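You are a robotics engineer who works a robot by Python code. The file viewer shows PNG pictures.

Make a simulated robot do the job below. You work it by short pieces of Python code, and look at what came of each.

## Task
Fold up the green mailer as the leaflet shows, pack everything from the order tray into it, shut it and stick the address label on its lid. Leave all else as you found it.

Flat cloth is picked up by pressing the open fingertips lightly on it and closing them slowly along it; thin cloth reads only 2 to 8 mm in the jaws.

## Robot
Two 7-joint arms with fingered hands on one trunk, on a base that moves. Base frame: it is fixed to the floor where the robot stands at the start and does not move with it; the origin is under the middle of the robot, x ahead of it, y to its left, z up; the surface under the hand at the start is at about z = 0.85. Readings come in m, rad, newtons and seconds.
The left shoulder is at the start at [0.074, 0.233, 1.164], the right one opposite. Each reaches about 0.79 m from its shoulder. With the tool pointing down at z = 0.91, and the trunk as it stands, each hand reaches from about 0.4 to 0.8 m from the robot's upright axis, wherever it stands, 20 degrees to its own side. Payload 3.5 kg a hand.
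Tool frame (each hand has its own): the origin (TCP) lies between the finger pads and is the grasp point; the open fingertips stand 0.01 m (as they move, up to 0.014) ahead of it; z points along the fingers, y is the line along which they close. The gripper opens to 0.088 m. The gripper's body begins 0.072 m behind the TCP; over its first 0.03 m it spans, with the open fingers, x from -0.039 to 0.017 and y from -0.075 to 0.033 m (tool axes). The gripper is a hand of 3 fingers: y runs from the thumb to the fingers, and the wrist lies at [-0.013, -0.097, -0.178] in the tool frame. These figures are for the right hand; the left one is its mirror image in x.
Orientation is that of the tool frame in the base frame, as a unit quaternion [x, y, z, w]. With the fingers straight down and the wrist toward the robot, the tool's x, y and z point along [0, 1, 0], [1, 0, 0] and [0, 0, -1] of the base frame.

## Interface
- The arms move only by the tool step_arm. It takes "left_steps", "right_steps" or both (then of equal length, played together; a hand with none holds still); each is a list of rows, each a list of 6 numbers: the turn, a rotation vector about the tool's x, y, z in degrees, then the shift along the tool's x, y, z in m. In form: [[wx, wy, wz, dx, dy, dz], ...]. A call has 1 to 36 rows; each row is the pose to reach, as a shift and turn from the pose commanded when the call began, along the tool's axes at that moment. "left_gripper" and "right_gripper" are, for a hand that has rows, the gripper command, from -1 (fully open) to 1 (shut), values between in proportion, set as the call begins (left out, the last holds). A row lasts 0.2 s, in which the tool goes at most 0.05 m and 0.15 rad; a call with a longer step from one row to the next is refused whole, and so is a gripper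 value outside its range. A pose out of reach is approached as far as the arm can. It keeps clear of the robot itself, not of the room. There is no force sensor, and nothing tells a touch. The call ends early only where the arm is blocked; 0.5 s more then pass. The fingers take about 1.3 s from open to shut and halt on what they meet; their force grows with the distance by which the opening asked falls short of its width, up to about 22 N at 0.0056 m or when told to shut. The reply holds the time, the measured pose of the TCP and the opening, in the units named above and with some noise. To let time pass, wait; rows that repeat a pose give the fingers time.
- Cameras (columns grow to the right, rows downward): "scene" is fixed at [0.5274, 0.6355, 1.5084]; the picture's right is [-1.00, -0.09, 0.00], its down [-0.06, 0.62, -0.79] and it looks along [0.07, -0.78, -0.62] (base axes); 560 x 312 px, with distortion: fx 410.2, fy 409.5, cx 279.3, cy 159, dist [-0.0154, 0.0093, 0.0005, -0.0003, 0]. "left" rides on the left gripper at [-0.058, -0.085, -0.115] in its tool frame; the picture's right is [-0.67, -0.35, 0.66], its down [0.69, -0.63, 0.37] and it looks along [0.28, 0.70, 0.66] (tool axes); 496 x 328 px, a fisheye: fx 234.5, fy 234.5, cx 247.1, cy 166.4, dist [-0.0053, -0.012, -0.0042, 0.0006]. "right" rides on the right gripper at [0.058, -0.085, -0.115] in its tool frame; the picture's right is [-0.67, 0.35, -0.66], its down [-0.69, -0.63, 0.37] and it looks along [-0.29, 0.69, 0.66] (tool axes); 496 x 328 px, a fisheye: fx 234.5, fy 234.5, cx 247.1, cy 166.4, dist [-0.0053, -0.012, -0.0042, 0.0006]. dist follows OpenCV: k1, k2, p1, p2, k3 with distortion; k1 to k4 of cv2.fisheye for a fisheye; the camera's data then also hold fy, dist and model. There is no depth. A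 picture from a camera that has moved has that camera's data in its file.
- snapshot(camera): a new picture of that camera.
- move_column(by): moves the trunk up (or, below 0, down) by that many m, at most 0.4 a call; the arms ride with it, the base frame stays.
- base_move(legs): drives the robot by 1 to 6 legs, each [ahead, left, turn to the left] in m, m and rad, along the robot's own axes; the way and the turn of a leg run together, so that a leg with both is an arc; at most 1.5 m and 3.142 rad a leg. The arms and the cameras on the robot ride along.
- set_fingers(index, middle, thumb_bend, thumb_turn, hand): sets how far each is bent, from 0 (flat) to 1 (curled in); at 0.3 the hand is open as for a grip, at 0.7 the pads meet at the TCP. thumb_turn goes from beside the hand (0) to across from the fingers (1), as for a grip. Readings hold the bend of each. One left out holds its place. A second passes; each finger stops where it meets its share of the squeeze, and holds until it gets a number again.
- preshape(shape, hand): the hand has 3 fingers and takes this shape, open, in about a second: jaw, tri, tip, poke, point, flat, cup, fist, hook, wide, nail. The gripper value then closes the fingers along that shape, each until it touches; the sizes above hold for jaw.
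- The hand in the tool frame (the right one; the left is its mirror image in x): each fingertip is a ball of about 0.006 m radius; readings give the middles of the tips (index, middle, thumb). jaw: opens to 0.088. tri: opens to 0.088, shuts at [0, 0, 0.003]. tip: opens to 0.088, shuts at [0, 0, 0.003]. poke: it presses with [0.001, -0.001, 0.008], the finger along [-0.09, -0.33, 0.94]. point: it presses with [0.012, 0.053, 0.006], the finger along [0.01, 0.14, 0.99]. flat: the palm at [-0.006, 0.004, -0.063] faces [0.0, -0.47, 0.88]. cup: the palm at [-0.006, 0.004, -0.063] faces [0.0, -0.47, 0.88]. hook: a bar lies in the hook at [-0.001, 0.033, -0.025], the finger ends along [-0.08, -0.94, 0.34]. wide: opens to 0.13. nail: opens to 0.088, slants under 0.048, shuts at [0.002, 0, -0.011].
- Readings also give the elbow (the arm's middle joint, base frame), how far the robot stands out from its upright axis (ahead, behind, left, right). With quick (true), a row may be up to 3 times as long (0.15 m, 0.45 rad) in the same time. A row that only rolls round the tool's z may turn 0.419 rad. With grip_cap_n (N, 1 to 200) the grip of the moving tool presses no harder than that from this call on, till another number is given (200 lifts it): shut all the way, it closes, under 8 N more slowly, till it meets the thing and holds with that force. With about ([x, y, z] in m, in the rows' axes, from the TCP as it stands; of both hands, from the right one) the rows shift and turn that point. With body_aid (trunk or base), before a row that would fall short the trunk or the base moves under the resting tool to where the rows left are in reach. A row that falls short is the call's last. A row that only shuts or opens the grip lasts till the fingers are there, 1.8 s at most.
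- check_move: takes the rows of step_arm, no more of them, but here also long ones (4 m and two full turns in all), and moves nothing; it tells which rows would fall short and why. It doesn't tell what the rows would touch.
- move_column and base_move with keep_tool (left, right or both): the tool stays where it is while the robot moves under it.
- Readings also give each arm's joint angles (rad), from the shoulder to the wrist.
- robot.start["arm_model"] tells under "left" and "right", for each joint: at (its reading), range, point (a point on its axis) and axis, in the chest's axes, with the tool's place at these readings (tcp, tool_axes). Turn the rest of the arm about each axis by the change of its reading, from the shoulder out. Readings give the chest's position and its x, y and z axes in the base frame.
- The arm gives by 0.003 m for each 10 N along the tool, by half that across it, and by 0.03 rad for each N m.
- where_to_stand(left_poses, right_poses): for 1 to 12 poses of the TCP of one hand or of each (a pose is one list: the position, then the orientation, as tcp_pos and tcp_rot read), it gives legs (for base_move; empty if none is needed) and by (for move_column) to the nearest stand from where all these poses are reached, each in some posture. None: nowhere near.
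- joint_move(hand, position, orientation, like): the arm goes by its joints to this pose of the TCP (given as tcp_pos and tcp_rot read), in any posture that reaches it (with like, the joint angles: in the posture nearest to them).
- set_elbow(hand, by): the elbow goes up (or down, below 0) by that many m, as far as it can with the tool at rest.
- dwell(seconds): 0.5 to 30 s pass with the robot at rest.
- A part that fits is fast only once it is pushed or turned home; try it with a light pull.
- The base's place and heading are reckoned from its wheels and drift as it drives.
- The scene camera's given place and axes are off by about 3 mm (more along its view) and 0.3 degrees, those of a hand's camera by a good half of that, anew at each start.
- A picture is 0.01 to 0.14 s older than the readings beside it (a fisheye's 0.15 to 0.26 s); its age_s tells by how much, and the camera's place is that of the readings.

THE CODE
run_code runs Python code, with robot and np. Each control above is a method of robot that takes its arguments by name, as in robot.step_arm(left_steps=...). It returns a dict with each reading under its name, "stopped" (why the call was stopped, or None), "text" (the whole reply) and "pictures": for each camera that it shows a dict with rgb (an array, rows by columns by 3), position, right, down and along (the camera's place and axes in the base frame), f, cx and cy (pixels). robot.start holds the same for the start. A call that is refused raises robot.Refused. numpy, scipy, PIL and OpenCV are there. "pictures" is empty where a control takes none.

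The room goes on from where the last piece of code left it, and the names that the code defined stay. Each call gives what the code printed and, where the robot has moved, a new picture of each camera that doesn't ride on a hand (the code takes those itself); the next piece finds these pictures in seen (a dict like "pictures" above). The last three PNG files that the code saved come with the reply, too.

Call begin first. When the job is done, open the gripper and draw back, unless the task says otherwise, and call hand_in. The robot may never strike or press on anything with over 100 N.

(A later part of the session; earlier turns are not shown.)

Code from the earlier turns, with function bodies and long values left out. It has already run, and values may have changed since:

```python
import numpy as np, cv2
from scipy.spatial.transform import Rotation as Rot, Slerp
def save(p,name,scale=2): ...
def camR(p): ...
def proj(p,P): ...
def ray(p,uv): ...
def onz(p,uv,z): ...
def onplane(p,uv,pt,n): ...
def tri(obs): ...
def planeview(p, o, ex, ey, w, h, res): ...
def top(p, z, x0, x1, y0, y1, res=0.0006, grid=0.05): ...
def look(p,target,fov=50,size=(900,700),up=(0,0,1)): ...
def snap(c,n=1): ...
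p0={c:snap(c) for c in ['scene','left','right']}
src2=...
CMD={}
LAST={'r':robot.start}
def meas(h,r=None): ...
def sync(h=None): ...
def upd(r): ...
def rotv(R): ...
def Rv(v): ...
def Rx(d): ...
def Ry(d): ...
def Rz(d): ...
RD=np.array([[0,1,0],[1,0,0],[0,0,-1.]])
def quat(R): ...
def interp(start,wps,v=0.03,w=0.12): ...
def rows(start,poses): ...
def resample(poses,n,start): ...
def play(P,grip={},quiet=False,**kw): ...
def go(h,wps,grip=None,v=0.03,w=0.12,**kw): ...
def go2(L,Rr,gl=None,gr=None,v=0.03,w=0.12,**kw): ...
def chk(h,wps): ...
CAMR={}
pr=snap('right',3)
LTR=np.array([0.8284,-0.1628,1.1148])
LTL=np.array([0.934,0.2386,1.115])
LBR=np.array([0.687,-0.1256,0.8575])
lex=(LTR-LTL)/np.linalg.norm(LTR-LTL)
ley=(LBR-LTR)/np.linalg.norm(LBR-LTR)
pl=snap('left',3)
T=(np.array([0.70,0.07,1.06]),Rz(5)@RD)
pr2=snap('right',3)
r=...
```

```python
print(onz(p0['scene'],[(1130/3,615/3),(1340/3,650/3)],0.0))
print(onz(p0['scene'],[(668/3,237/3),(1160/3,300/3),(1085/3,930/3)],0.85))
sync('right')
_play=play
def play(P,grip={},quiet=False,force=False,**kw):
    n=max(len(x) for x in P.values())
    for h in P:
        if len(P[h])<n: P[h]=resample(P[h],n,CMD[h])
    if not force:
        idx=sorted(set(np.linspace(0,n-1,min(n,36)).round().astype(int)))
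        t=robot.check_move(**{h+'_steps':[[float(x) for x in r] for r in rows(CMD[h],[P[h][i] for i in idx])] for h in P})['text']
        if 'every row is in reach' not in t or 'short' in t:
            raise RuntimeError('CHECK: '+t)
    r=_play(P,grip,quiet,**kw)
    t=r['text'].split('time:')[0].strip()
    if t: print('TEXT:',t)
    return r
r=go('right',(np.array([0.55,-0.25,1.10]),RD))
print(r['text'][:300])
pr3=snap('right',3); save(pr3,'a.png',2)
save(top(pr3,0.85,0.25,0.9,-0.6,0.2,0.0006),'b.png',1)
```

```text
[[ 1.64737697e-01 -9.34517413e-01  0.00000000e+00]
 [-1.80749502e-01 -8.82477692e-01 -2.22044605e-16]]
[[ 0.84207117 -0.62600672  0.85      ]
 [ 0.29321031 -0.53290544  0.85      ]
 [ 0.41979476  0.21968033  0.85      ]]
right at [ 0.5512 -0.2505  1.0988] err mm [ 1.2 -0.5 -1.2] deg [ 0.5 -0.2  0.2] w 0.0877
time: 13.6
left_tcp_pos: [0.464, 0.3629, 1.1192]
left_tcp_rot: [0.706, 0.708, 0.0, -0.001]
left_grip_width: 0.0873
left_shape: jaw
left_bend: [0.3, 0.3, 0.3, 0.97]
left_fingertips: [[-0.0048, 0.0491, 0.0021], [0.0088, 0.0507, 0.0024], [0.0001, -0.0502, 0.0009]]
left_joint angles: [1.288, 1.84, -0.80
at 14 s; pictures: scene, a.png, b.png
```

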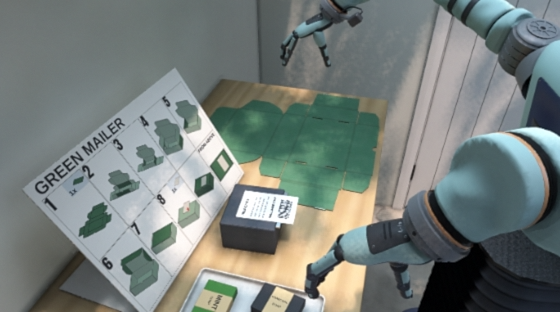

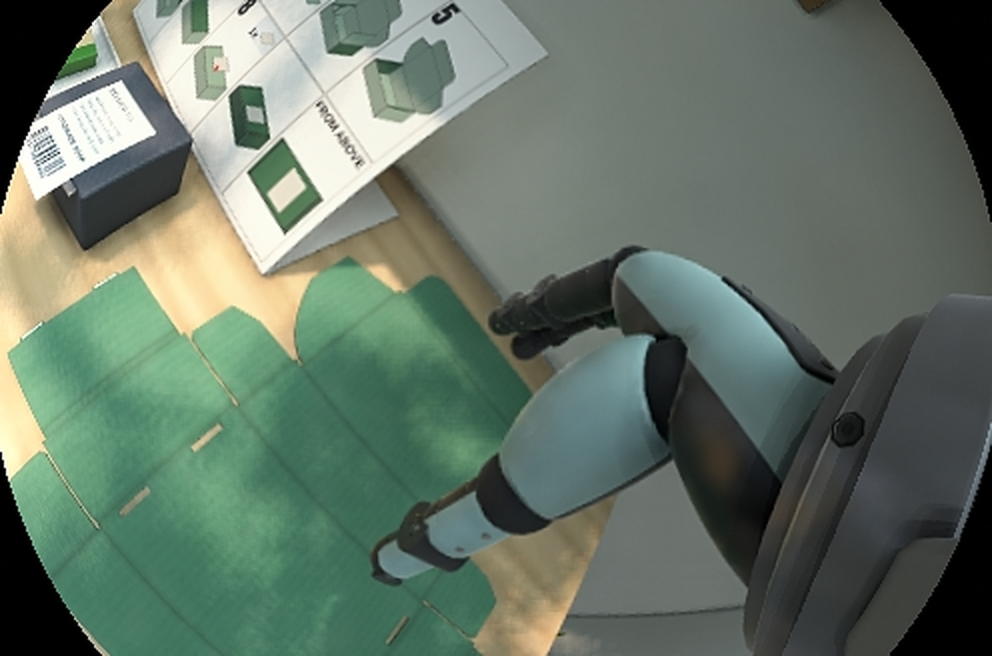

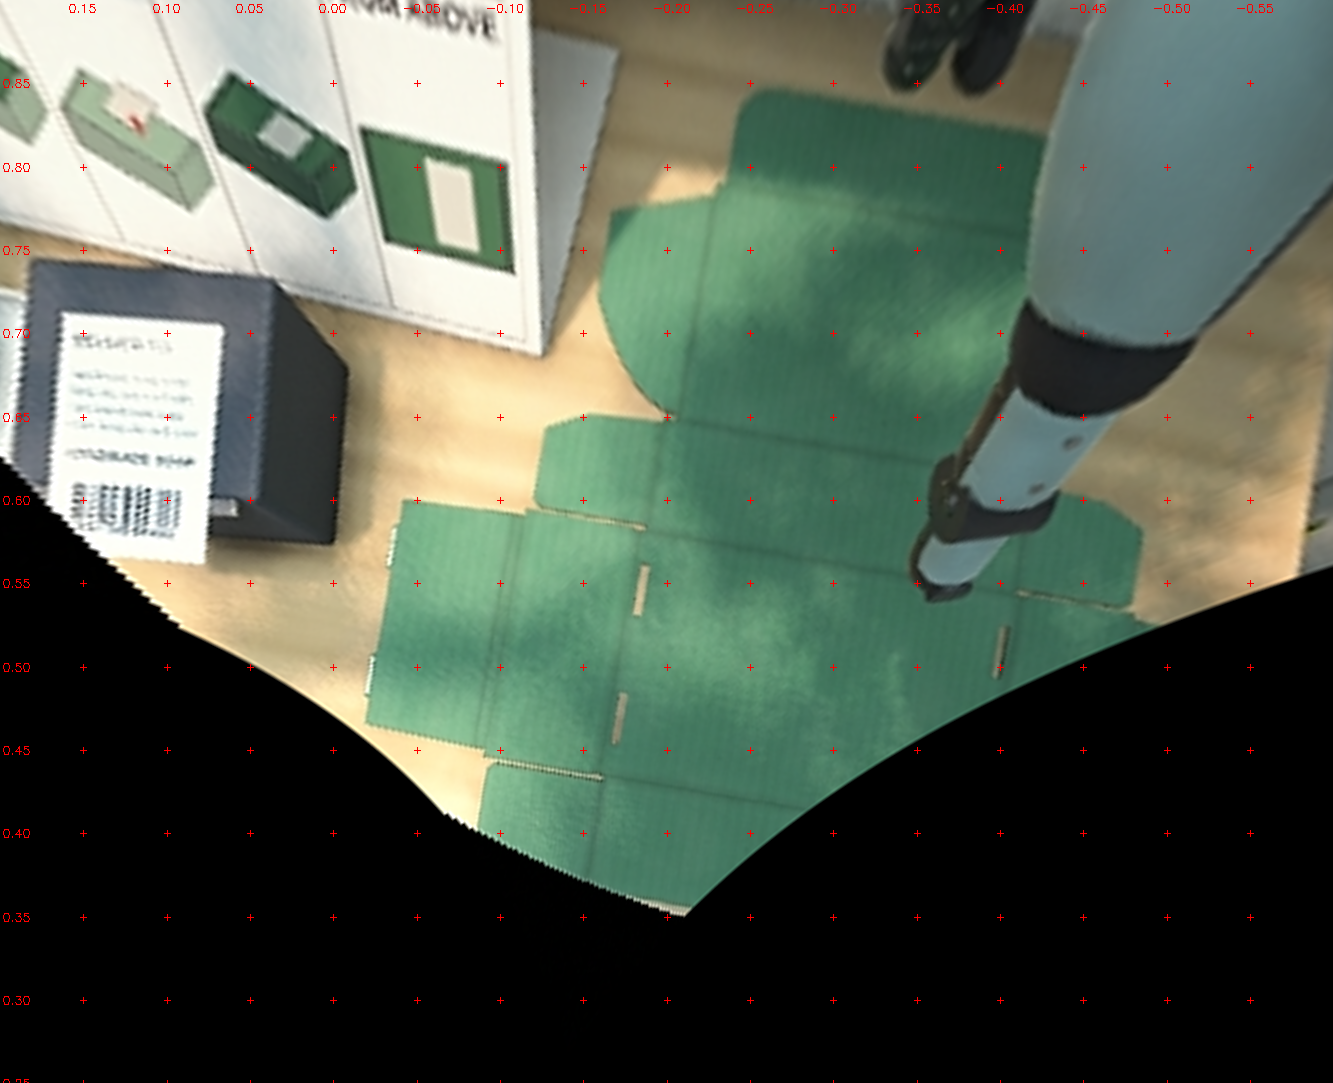

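```python
ps_ref=snap('scene',4)
r=upd(robot.base_move(legs=[[-0.046,-0.162,0.0],[0,0,np.radians(-9.4)]]))
print(r['text'])
r=upd(robot.dwell(seconds=0.5)); sync()
```

```text
time: 16.2
left_tcp_pos: [0.4731, 0.123, 1.121]
left_tcp_rot: [0.764, 0.645, -0.001, 0.001]
left_grip_width: 0.0873
left_shape: jaw
left_bend: [0.3, 0.3, 0.3, 0.97]
left_fingertips: [[-0.0048, 0.0491, 0.0021], [0.0088, 0.0507, 0.0024], [0.0001, -0.0502, 0.0009]]
left_joint angles: [1.285, 1.845, -0.806, 2.053, 1.99, -1.407, 1.077]
left_elbow: [0.161, 0.3371, 1.249]
right_tcp_pos: [0.4566, -0.4977, 1.0983]
right_tcp_rot: [0.764, 0.646, 0.003, -0.002]
right_grip_width: 0.0877
right_shape: jaw
right_bend: [0.3, 0.3, 0.3, 0.97]
right_fingertips: [[0.0051, 0.0493, 0.0021], [-0.0092, 0.0492, 0.0029], [-0.0002, -0.05, 0.0003]]
right_joint angles: [1.712, 1.389, -1.244, 1.871, -2.204, 1.48, -2.625]
right_elbow: [0.1216, -0.6605, 1.2443]
trunk travel left (down, up): [-0.225, 0.229]
robot x, y, heading: [-0.0466, -0.1549, -0.166]
stands out: [0.615, 0.26, 0.593, 0.537]
chest position: [-0.0294, -0.1599, 1.1482]
chest axes: [[0.9757, -0.1669, -0.1419], [0.1686, 0.9857, 0.0004], [0.1398, -0.0243, 0.9899]]
at 17 s; pictures: scene
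```

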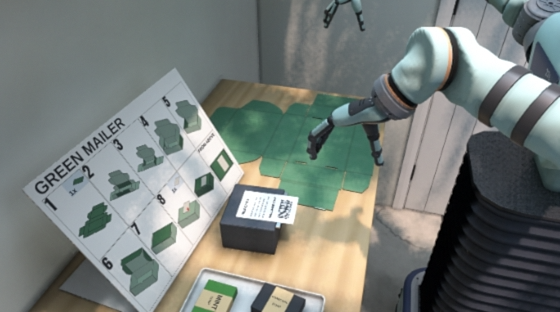

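```python
WO=np.array([0.49,-0.29,0.85]); WR=Rz(-9.55)
def toW(p): return WR.T@(np.asarray(p,float)-WO)
def frW(p): return WR@np.asarray(p,float)+WO
def meas(h,r=None):
    r=r or LAST['r']; return toW(r[h+'_tcp_pos']),WR.T@Rot.from_quat(r[h+'_tcp_rot']).as_matrix()
def camW(p):
    p=dict(p); p['position']=toW(p['position'])
    for k in ['right','down','along']: p[k]=WR.T@np.asarray(p[k])
    return p
def snap(c,n=1):
    acc=[];ps=[]
    for i in range(n):
        r=robot.snapshot(camera=c); p=dict(r['pictures'][c]); acc.append(p['rgb'].astype(float)); ps.append(p)
    p['rgb']=np.mean(acc,0).round().astype(np.uint8)
    for k in ['position','right','down','along']: p[k]=np.mean([q[k] for q in ps],0)
    p=camW(p)
    if c=='scene' and 'SCN' in globals(): p.update(SCN)
    return p
sync(); print(CMD)
V={}
go('left',(np.array([-0.03,0.36,0.28]),RD))
go('right',(np.array([0.0,-0.12,0.2]),Rx(15)@Ry(10)@RD))
V['a']=snap('right',2); save(V['a'],'a.png',2)
save(top(V['a'],0.0,-0.2,0.38,-0.32,0.32,0.0005),'b.png',1)
```

```text
{'left': (array([-0.08497207,  0.40440703,  0.27      ]), array([[ 1.83559607e-03,  9.99998288e-01,  2.32892326e-04],
       [ 9.99994343e-01, -1.83493225e-03, -2.81921297e-03],
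       [-2.81878080e-03,  2.38065944e-04, -9.99995999e-01]])), 'right': (array([ 0.00176716, -0.20940897,  0.2505    ]), array([[ 3.04887400e-04,  9.99999616e-01,  8.21364575e-04],
       [ 9.99974316e-01, -3.10760994e-04,  7.16040782e-03],
       [ 7.16066032e-03,  8.19160361e-04, -9.99974027e-01]]))}
left at [-0.0319  0.3625  0.2807] err mm [-1.9  2.5  0.7] deg [-0.2 -0.  -0.1] w 0.0873
right at [-0.0011 -0.1186  0.2008] err mm [-1.1  1.4  0.8] deg [ 0.1 -0.1 -0.1] w 0.0877
at 19 s; pictures: scene, a.png, b.png
```

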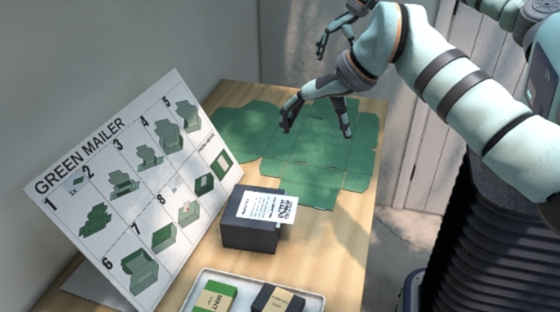

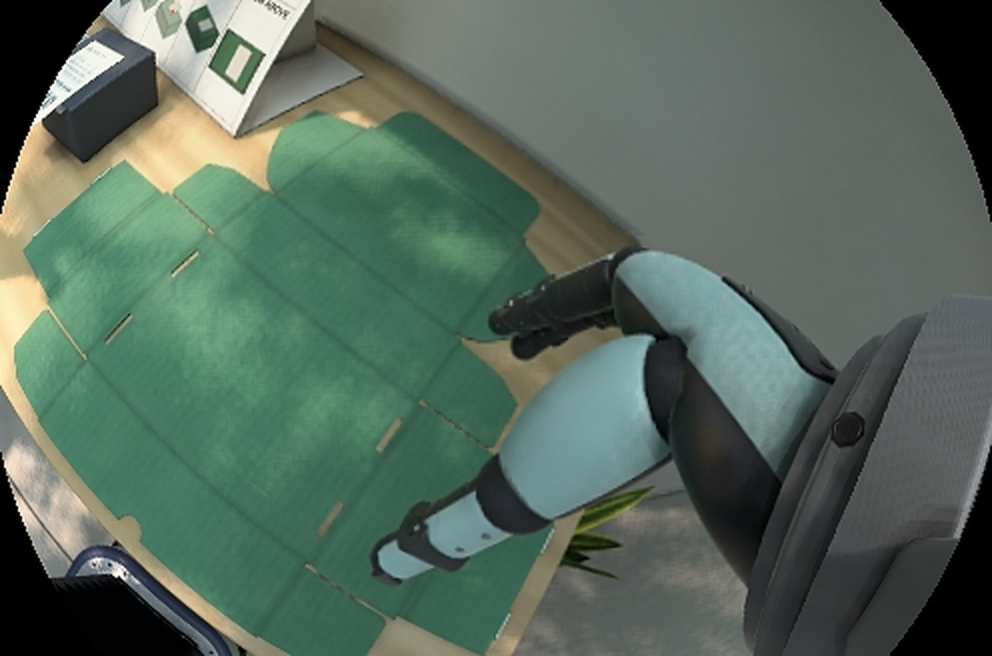

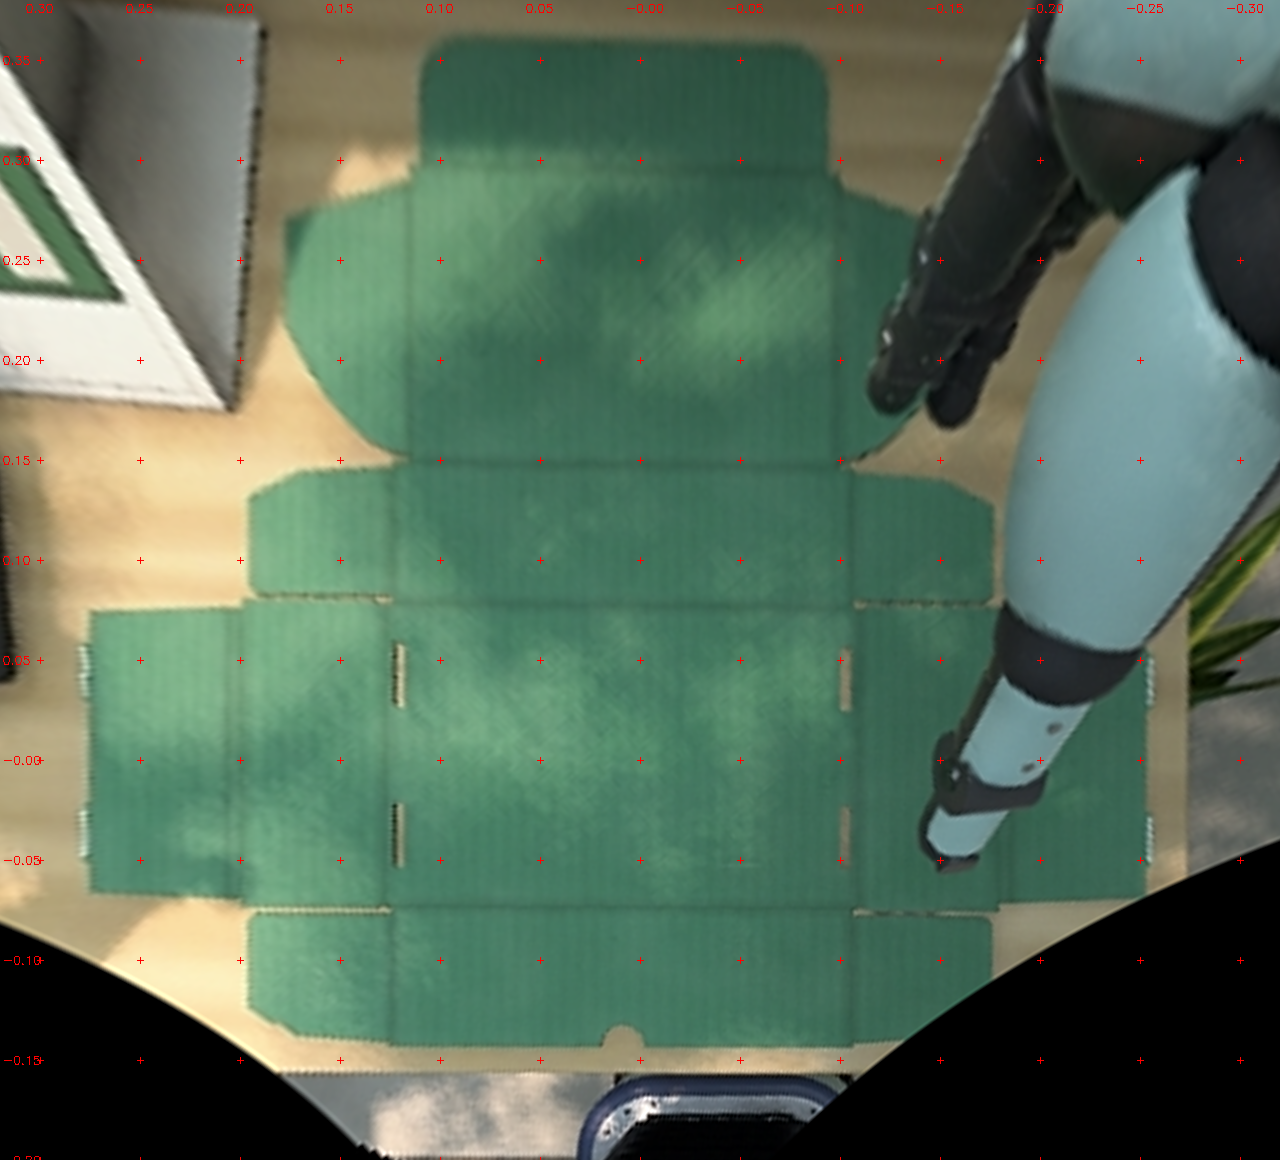

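```python
go('right',(np.array([-0.02,-0.26,0.06]),Rz(15)@RD))
V['b']=snap('right',2); save(V['b'],'a.png',2)
save(top(V['b'],0.0,-0.2,0.38,-0.32,0.32,0.0005),'b.png',1)
go('right',(np.array([-0.10,-0.10,0.06]),Rz(0)@Ry(-30)@RD))
V['c']=snap('right',2); save(V['c'],'c.png',2)
```

```text
right at [-0.0225 -0.2609  0.0618] err mm [-2.5 -0.9  1.8] deg [ 0.3 -0.   0.1] w 0.0877
Traceback (most recent call last):
  File "code9", line 5, in <module>
    go('right',(np.array([-0.10,-0.10,0.06]),Rz(0)@Ry(-30)@RD))
    ~~^^^^^^^^^^^^^^^^^^^^^^^^^^^^^^^^^^^^^^^^^^^^^^^^^^^^^^^^^
  File "code6", line 14, in play
    raise RuntimeError('CHECK: '+t)
RuntimeError: CHECK: right hand would fall short: row 3, 4, 5, 6 (row 3: joint 5 at its end (1 is at the shoulder); short by 0.025 m and 0.087 rad; another posture of the arm reaches the last pose; with body_aid the robot looks for a place from which the rows are in reach)
right fingertips at the last pose, as now bent (base frame): [[0.418, -0.373, 0.932], [0.417, -0.387, 0.931], [0.332, -0.364, 0.883]]
at 21 s; pictures: scene, a.png, b.png
```

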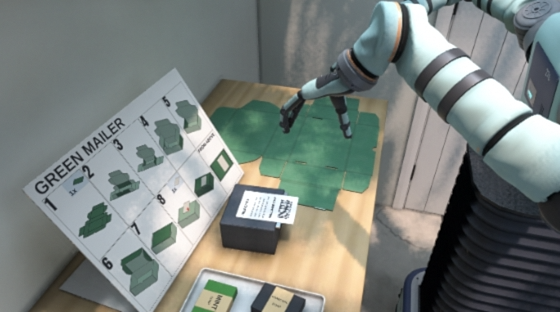

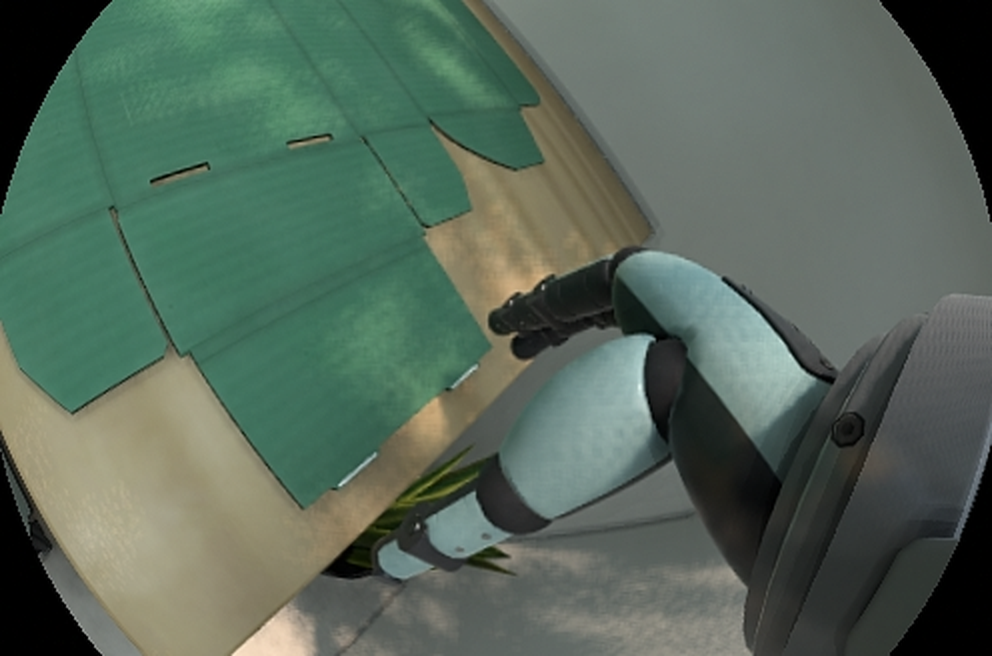

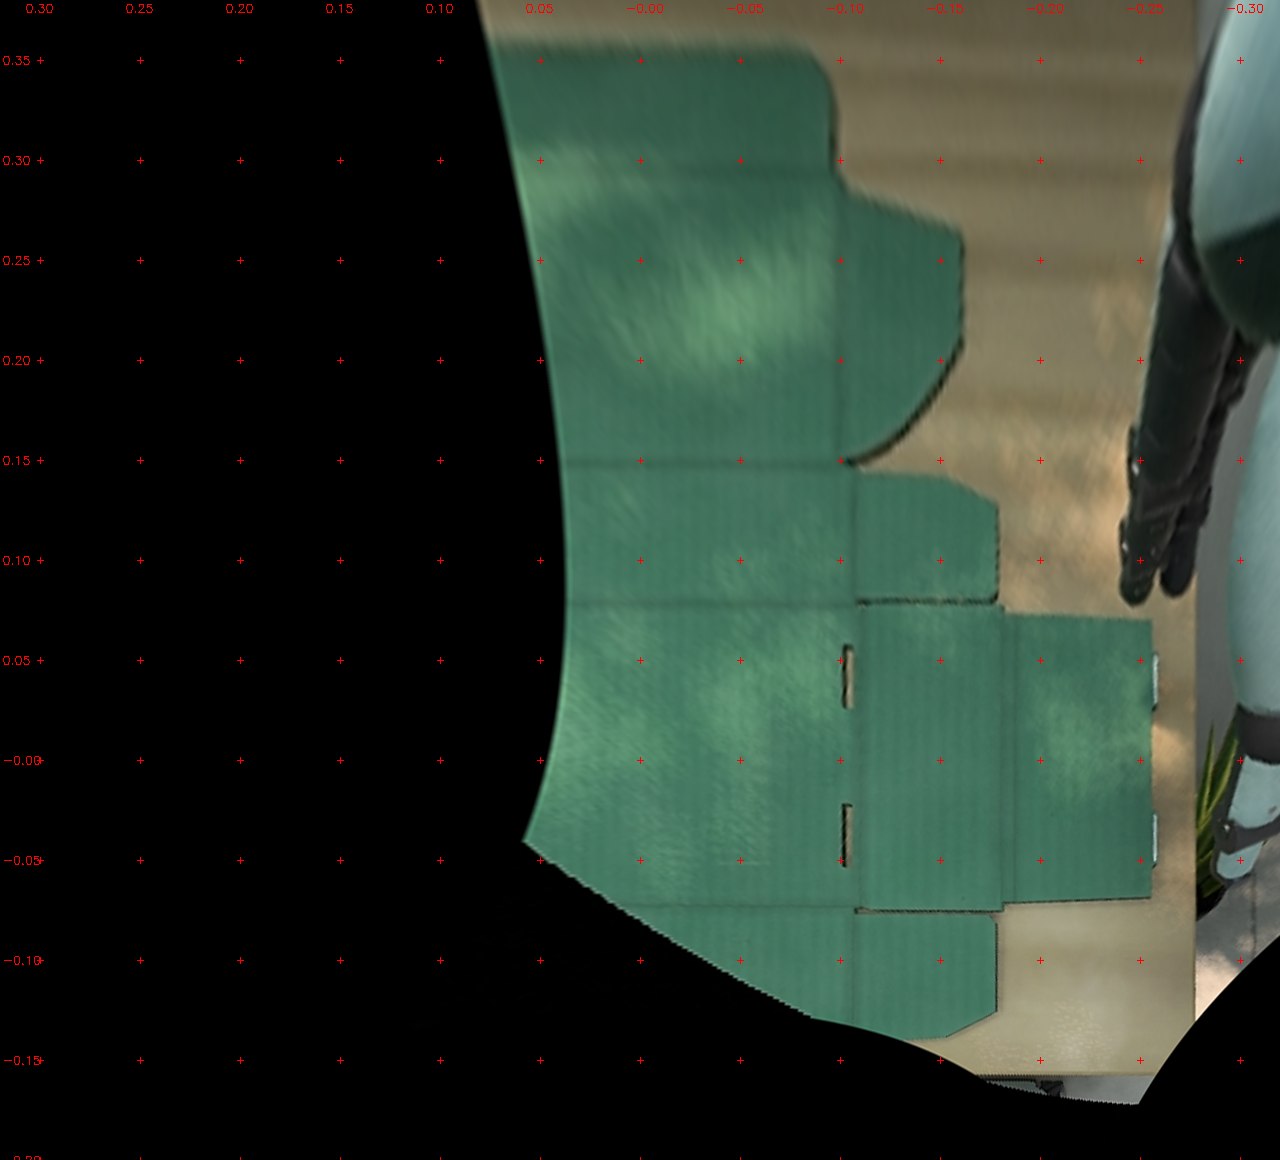

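```python
go('right',(np.array([-0.02,-0.2,0.2]),RD))
go('left',(np.array([-0.03,0.56,0.33]),Rz(15)@Rx(15)@RD))
def handview(p,h,res=0.0005):
    t,R=meas(h)
    im=planeview(p,t+R@np.array([0,0.11,-0.2]),-R[:,1],R[:,2],0.28,0.23,res).copy()
    for y in np.arange(-0.16,0.101,0.02):
        for z in np.arange(-0.18,0.021,0.02):
            cv2.circle(im,(int((0.11-y)/res),int((z+0.2)/res)),1,(255,0,0) if abs(y)+abs(z)>1e-6 else (255,255,0),-1)
    for f in LAST['r'][h+'_fingertips']:
        cv2.circle(im,(int((0.11-f[1])/res),int((f[2]+0.2)/res)),int(0.006/res),(0,255,0),1)
    return im
ims=[]
for s in ['jaw','nail','flat','point','poke','hook']:
    r=upd(robot.preshape(shape=s,hand='left')); print(s,r['left_bend'],r['left_fingertips'],r['left_grip_width'])
    im=handview(snap('scene',2),'left'); cv2.putText(im,s,(5,20),0,0.7,(255,255,0),2); ims.append(im)
save(np.vstack([np.hstack(ims[:3]),np.hstack(ims[3:])]),'a.png',1)
```

```text
right at [-0.0209 -0.1978  0.1991] err mm [-0.9  2.2 -0.9] deg [-0.1 -0.1  0.2] w 0.0877
left at [-0.0326  0.5644  0.3336] err mm [-2.6  4.4  3.6] deg [ 0.   0.2 -0. ] w 0.0873
jaw [0.3, 0.3, 0.3, 0.97] [[-0.0048, 0.0491, 0.0021], [0.0088, 0.0507, 0.0024], [0.0001, -0.0502, 0.0009]] 0.0873
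nail [0.31, 0.9, 0.33, 0.97] [[0.0006, 0.0476, 0.0017], [0.0079, -0.0042, -0.0351], [0.0001, -0.0502, 0.0009]] 0.0859
flat [0.02, 0.05, 0.34, 0.11] [[-0.0088, 0.0774, -0.0177], [0.0085, 0.0844, -0.0117], [-0.0417, 0.0436, -0.0379]] 0.0001
point [0.28, 0.98, 0.98, 0.62] [[-0.0111, 0.0544, -0.001], [0.0081, -0.0057, -0.0463], [-0.0162, 0.028, -0.0236]] 0.0001
poke [0.65, 0.9, 1.0, 0.94] [[-0.0008, 0.0052, 0.0039], [0.008, -0.0027, -0.0362], [-0.0092, 0.0015, -0.0319]] 0.0001
hook [0.59, 0.51, 0.34, 0.13] [[-0.0063, 0.0282, -0.014], [0.0085, 0.0324, -0.0078], [-0.0405, 0.0418, -0.0353]] 0.0399
at 32 s; pictures: scene, a.png
```

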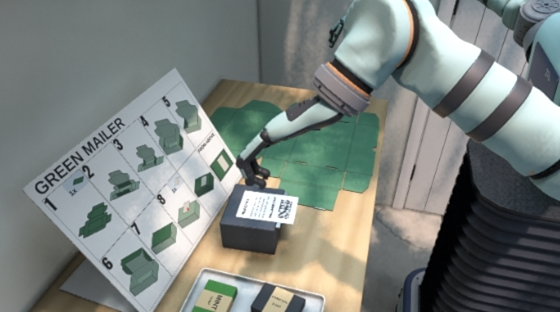

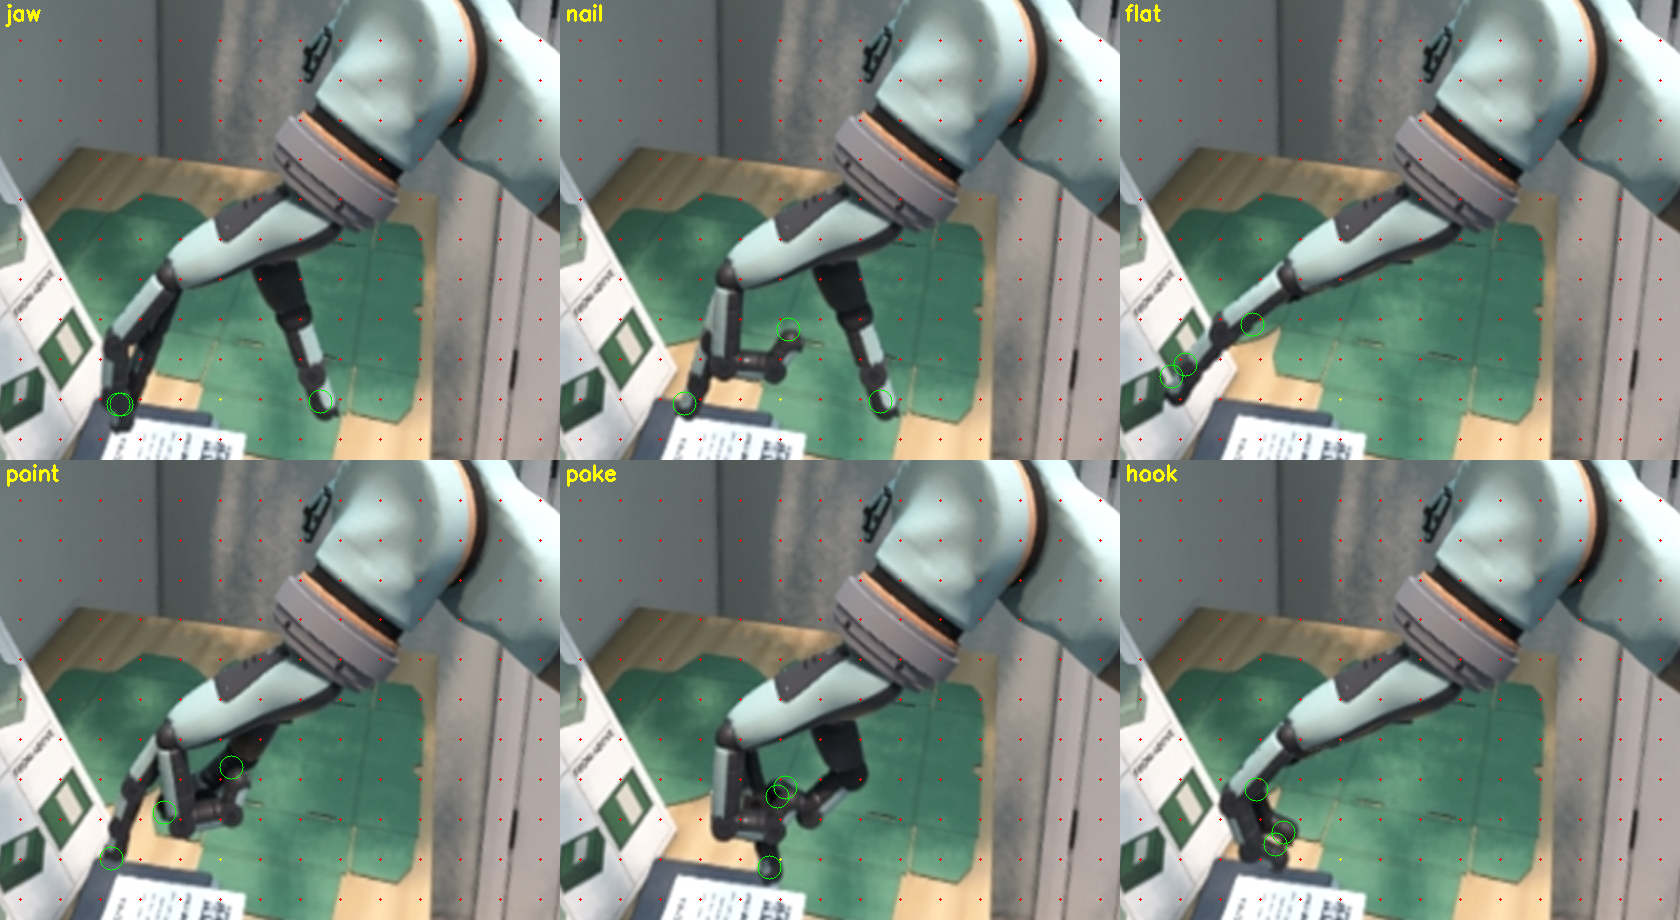

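```python
src3=r'''
from scipy.optimize import least_squares
AM=robot.start['arm_model']
def chest(r=None):
    r=r or LAST['r']; A=np.array(r['chest axes']).T; u,s,vt=np.linalg.svd(A); return toW(r['chest position']),WR.T@(u@vt)
def _rod(a,t):
    K=np.array([[0,-a[2],a[1]],[a[2],0,-a[0]],[-a[1],a[0],0]]); return np.eye(3)+np.sin(t)*K+(1-np.cos(t))*K@K
AMn={}
for h in AM:
    m=AM[h]; ax=np.array(m['axis']); ax/=np.linalg.norm(ax,axis=1)[:,None]
    T=np.array(m['tool_axes']).T; u,s,vt=np.linalg.svd(T)
    AMn[h]=dict(at=np.array(m['at']),lo=np.array(m['range'])[:,0],hi=np.array(m['range'])[:,1],pt=np.array(m['point']),ax=ax,tcp=np.array(m['tcp']),T=u@vt)
def fk(h,q,ch=None):
    m=AMn[h]; t,R=ch or chest(); t=t.copy(); R=R.copy(); pts=[];axs=[]
    for i in range(7):
        pts.append(t+R@m['pt'][i]); axs.append(R@m['ax'][i])
        Q=_rod(m['ax'][i],q[i]-m['at'][i]); t=t+R@(m['pt'][i]-Q@m['pt'][i]); R=R@Q
    return t+R@m['tcp'],R@m['T'],np.array(pts),np.array(axs)
def ik(h,p,R,q0,ch=None,it=60,margin=0.03):
    m=AMn[h]; ch=ch or chest(); q=np.clip(np.array(q0,float),m['lo']+margin,m['hi']-margin)
    for k in range(it):
        P,Rr,pts,axs=fk(h,q,ch); e=np.r_[p-P,0.3*rotv(R@Rr.T)]
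        if np.linalg.norm(e)<2e-4: break
        J=np.vstack([np.cross(axs,P-pts).T,0.3*axs.T])
        for _ in range(3):
            dq=J.T@np.linalg.solve(J@J.T+1e-4*np.eye(6),e)
            bad=((q+dq>m['hi']-margin+1e-9)&(q>m['hi']-margin-1e-6))|((q+dq<m['lo']+margin-1e-9)&(q<m['lo']+margin+1e-6))
            if not bad.any(): break
            J[:,bad]=0
        s=np.abs(dq).max(); dq*=min(1,0.4/max(s,1e-9)); q=np.clip(q+dq,m['lo']+margin,m['hi']-margin)
    return q,np.linalg.norm(e),pts
def iks(h,p,R,n=25,ch=None,seed=0):
    m=AMn[h]; rg=np.random.default_rng(seed); out=[]
    for i in range(n):
        q,e,pts=ik(h,np.asarray(p,float),R,rg.uniform(m['lo'],m['hi']),ch)
        if e<1e-3: out.append((q,pts))
    return out
def qnow(h): return np.array(LAST['r'][h+'_joint angles'])
def jmove(h,p,R,like=None):
    a=dict(hand=h,position=frW(p).tolist(),orientation=quat(WR@R))
    if like is not None: a['like']=[float(x) for x in like]
    r=upd(robot.joint_move(**a)); t=r['text'].split('time:')[0].strip()
    if t or r['stopped']: print('TEXT',t,r['stopped'])
    r=upd(robot.dwell(seconds=0.5)); sync(h); print(h,'at',CMD[h][0].round(4),'q',qnow(h)); return r
'''
open('h3.py','w').write(src3); exec(src3)
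for h in ['left','right']:
    P,R,pts,axs=fk(h,qnow(h)); print(P-meas(h)[0],np.degrees(rotv(R@meas(h)[1].T))); print(pts.round(3))
    print([round(float(np.degrees(np.arccos(axs[i]@axs[i+1])))) for i in range(6)], R.T@axs[6], R.T@(pts[6]-P),R.T@(pts[5]-P))
print(chest())
r=upd(robot.preshape(shape='nail',hand='left'))
ims=[]
for g in [-0.3,0.0,0.3,0.6,1.0]:
    r=go('left',[CMD['left']]*2,grip=g,quiet=True); print(g,r['left_bend'],r['left_fingertips'],r['left_grip_width'])
    im=handview(snap('scene',2),'left'); cv2.putText(im,str(g),(5,20),0,0.7,(255,255,0),2); ims.append(im)
ims.append(ims[-1])
save(np.vstack([np.hstack(ims[:3]),np.hstack(ims[3:])]),'a.png',1)
save(snap('left',3),'b.png',2)
```

```text
[-0.00324176  0.00021424  0.00180664] [-0.05951621 -0.13297991 -0.03954274]
[[-0.497  0.217  0.294]
 [-0.475  0.279  0.307]
 [-0.453  0.364  0.328]
 [-0.376  0.554  0.388]
 [-0.291  0.558  0.431]
 [-0.121  0.507  0.51 ]
 [-0.092  0.527  0.468]]
[90, 90, 90, 90, 60, 60] [-1.68484938e-05 -6.01797011e-01 -7.98649083e-01] [ 0.01264559 -0.06376575 -0.13396641] [ 0.0126223  -0.09688763 -0.17780384]
[-0.00245072  0.00011722  0.00285999] [-0.08425393 -0.20129166 -0.03179342]
[[-0.498 -0.129  0.294]
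 [-0.476 -0.19   0.31 ]
 [-0.432 -0.267  0.328]
 [-0.304 -0.432  0.371]
 [-0.23  -0.372  0.378]
 [-0.121 -0.211  0.379]
 [-0.088 -0.211  0.335]]
[90, 90, 90, 90, 60, 60] [-1.06682856e-05  6.01740737e-01  7.98691483e-01] [-0.01265936 -0.06374844 -0.13389282] [-0.01267541 -0.09685098 -0.1778328 ]
(array([-0.53387028,  0.04322558,  0.2985    ]), array([[ 9.89838554e-01,  2.59395390e-03,  1.42172112e-01],
       [-2.64252870e-03,  9.99996497e-01,  1.52856791e-04],
       [-1.42171217e-01, -5.26997431e-04,  9.89841941e-01]]))
-0.3 [0.47, 0.93, 0.38, 1.0] [[-0.0006, 0.0338, -0.0048], [0.0079, -0.0034, -0.0395], [-0.0009, -0.0336, -0.006]] 0.058
0.0 [0.57, 0.93, 0.38, 1.0] [[-0.0001, 0.0285, -0.0113], [0.0069, -0.0029, -0.0391], [0.0009, -0.0287, -0.011]] 0.0443
0.3 [0.66, 0.93, 0.47, 1.0] [[-0.0009, 0.0212, -0.0111], [0.0069, -0.0029, -0.0391], [-0.0015, -0.0212, -0.0116]] 0.0313
0.6 [0.71, 0.93, 0.5, 1.0] [[-0.0017, 0.0144, -0.0101], [0.0067, -0.0033, -0.0389], [-0.0024, -0.0151, -0.0104]] 0.0173
1.0 [0.76, 0.94, 0.54, 1.0] [[-0.0038, 0.0017, -0.0112], [0.0076, -0.0034, -0.0413], [-0.0025, -0.0067, -0.0124]] 0.0
at 40 s; pictures: scene, a.png, b.png
```

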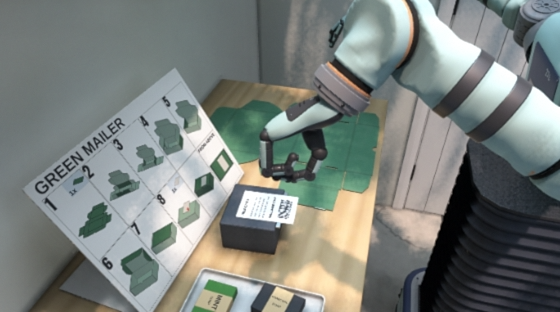

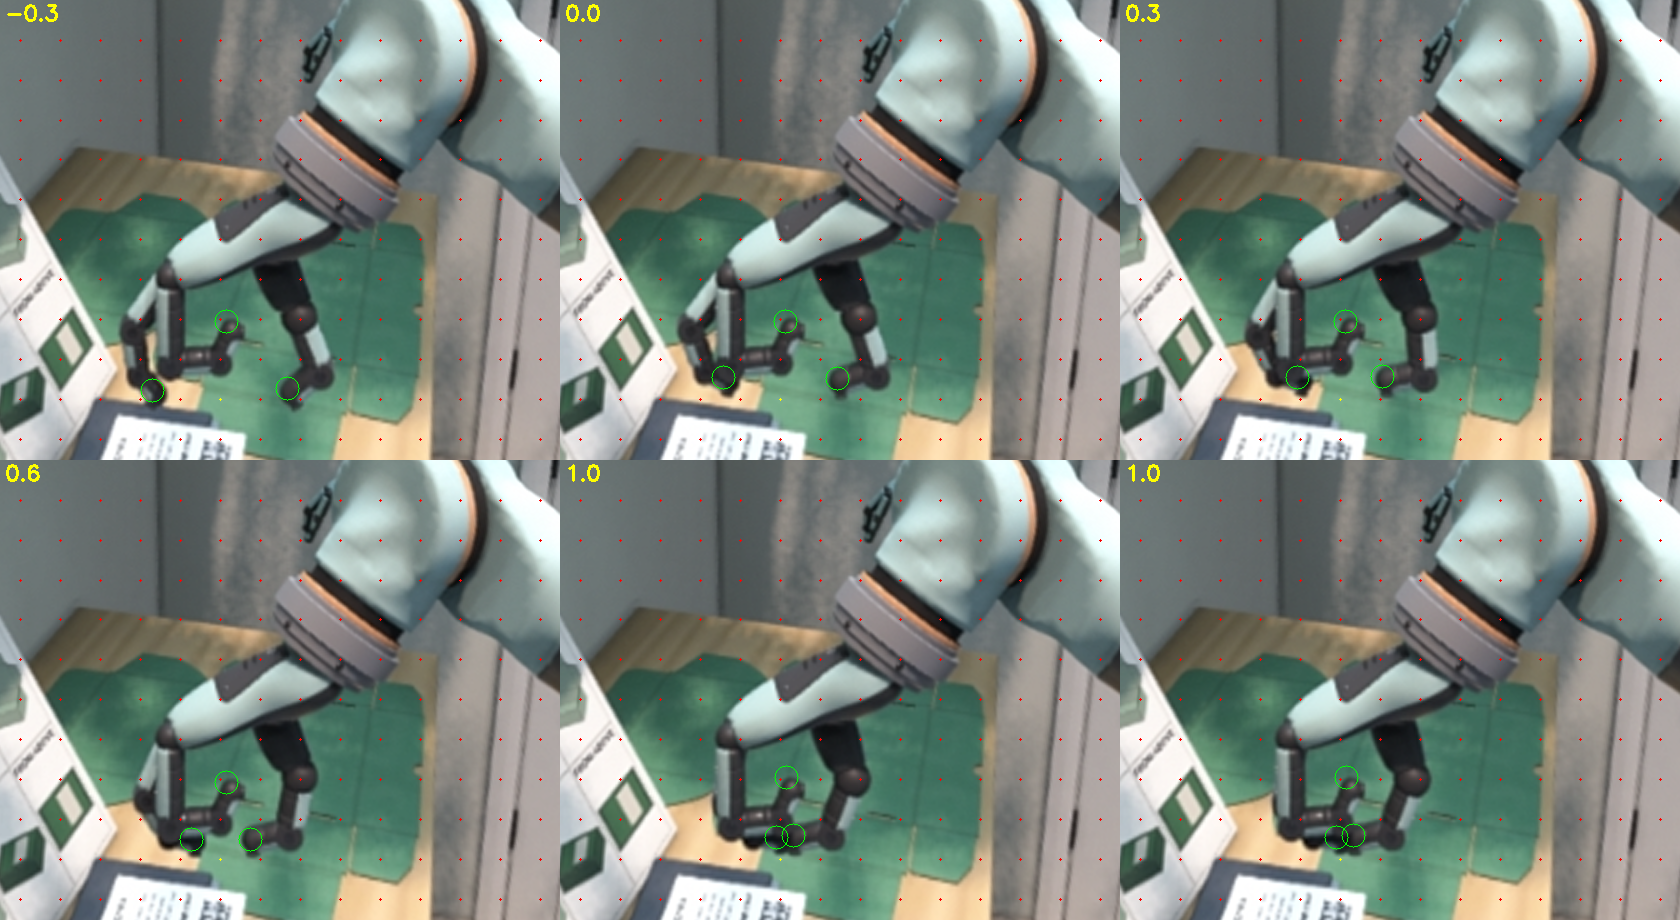

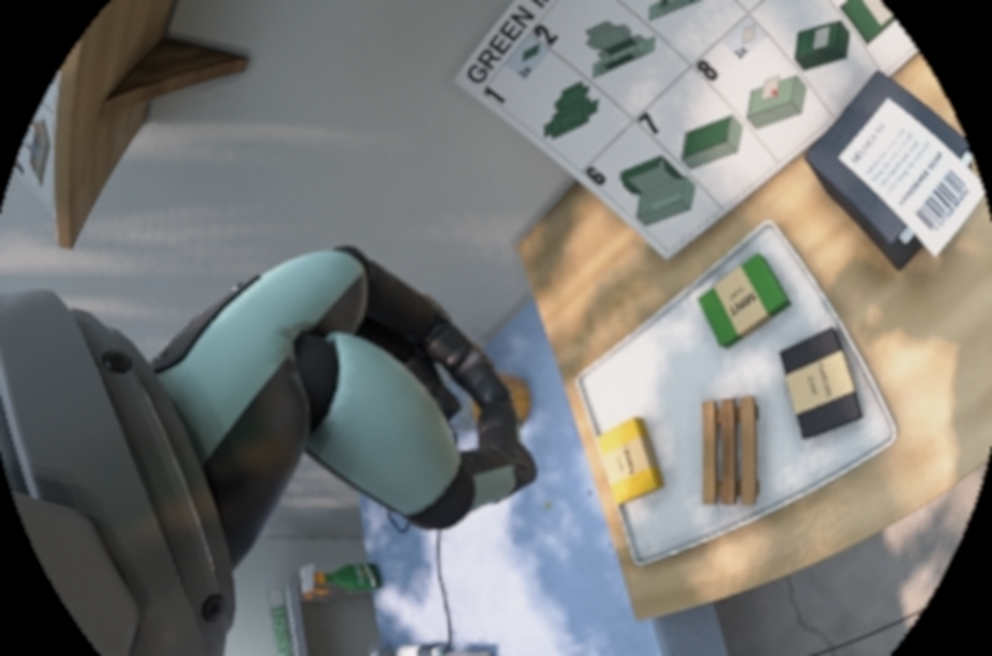

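```python
upd(robot.preshape(shape='jaw',hand='left'))
upd(robot.preshape(shape='flat',hand='right'))
sync()
def tips(h):
    t,R=meas(h); return np.array([t+R@np.array(f) for f in LAST['r'][h+'_fingertips']])
RL=Rz(-75)@RD
go('left',[(np.array([-0.03,0.3,0.25]),Rz(-30)@RD),(np.array([0.035,0.05,0.10]),RL)])
sync('left')
go('left',(np.array([0.035,0.05,0.02]),RL))
print(tips('left'),qnow('left'),toW(LAST['r']['left_elbow']))
V['d']=snap('right',2); save(V['d'],'a.png',2)
V['e']=snap('left',2); save(V['e'],'b.png',2)
# feasibility of front wall poses for right hand
TIPF=np.array([-0.0085,0.0844,-0.0117])
for yaw in [0,20,40,60]:
  for pit in [0,15,25]:
    R=Rz(yaw)@Ry(-pit)@RD
    p=np.array([-0.172,-0.04,-0.012])-R@TIPF
    print(yaw,pit,chk('right',(p,R)).split('\n')[0][:230])
```

```text
left at [0.0359 0.0449 0.0973] err mm [ 0.9 -5.1 -2.7] deg [-0.1 -0.2 -0.1] w 0.086
left at [0.0357 0.0486 0.0212] err mm [ 0.7 -1.4  1.2] deg [ 0.   0.  -0.3] w 0.086
[[0.04303677 0.00068634 0.0192    ]
 [0.05706646 0.00395558 0.0182    ]
 [0.02266086 0.09800187 0.0204    ]] [ 1.229  0.473 -0.892  1.145  1.796 -1.269 -0.251] [-0.20032124  0.33358819  0.1974    ]
0 0 right hand would fall short: row 1 (row 1: joint 4, 5 at its end (1 is at the shoulder); short by 0.134 m and 0.0 rad; another posture of the arm reaches the last pose; with body_aid the robot looks for a place from which the rows
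0 15 right hand would fall short: row 1 (row 1: joint 5 at its end (1 is at the shoulder); short by 0.219 m and 0.14 rad; another posture of the arm reaches the last pose; with body_aid the robot looks for a place from which the rows a
0 25 right hand would fall short: row 1 (row 1: joint 5 at its end (1 is at the shoulder); short by 0.255 m and 0.297 rad; another posture of the arm reaches the last pose; with body_aid the robot looks for a place from which the rows 
20 0 right hand would fall short: row 1 (row 1: joint 4, 5 at its end (1 is at the shoulder); short by 0.149 m and 0.14 rad; the last pose is in reach with the trunk moved by 0.05 m; with body_aid the robot looks for a place from which
20 15 right hand would fall short: row 1 (row 1: joint 5 at its end (1 is at the shoulder); short by 0.21 m and 0.244 rad; another posture of the arm reaches the last pose; with body_aid the robot looks for a place from which the rows a
20 25 right hand would fall short: row 1 (row 1: joint 5 at its end (1 is at the shoulder); short by 0.235 m and 0.367 rad; another posture of the arm reaches the last pose; with body_aid the robot looks for a place from which the rows 
40 0 right hand would fall short: row 1 (row 1: joint 4, 5 at its end (1 is at the shoulder); short by 0.094 m and 0.192 rad; another posture of the arm reaches the last pose; with body_aid the robot looks for a place from which the ro
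40 15 right hand would fall short: row 1 (row 1: joint 5 at its end (1 is at the shoulder); short by 0.162 m and 0.349 rad; another posture of the arm reaches the last pose; with body_aid the robot looks for a place from which the rows 
40 25 right hand would fall short: row 1 (row 1: joint 5 at its end (1 is at the shoulder); short by 0.199 m and 0.454 rad; another posture of the arm reaches the last pose; with body_aid the robot looks for a place from which the rows 
60 0 every row is in reach
60 15 every row is in reach
60 25 every row is in reach
at 48 s; pictures: scene, a.png, b.png
```

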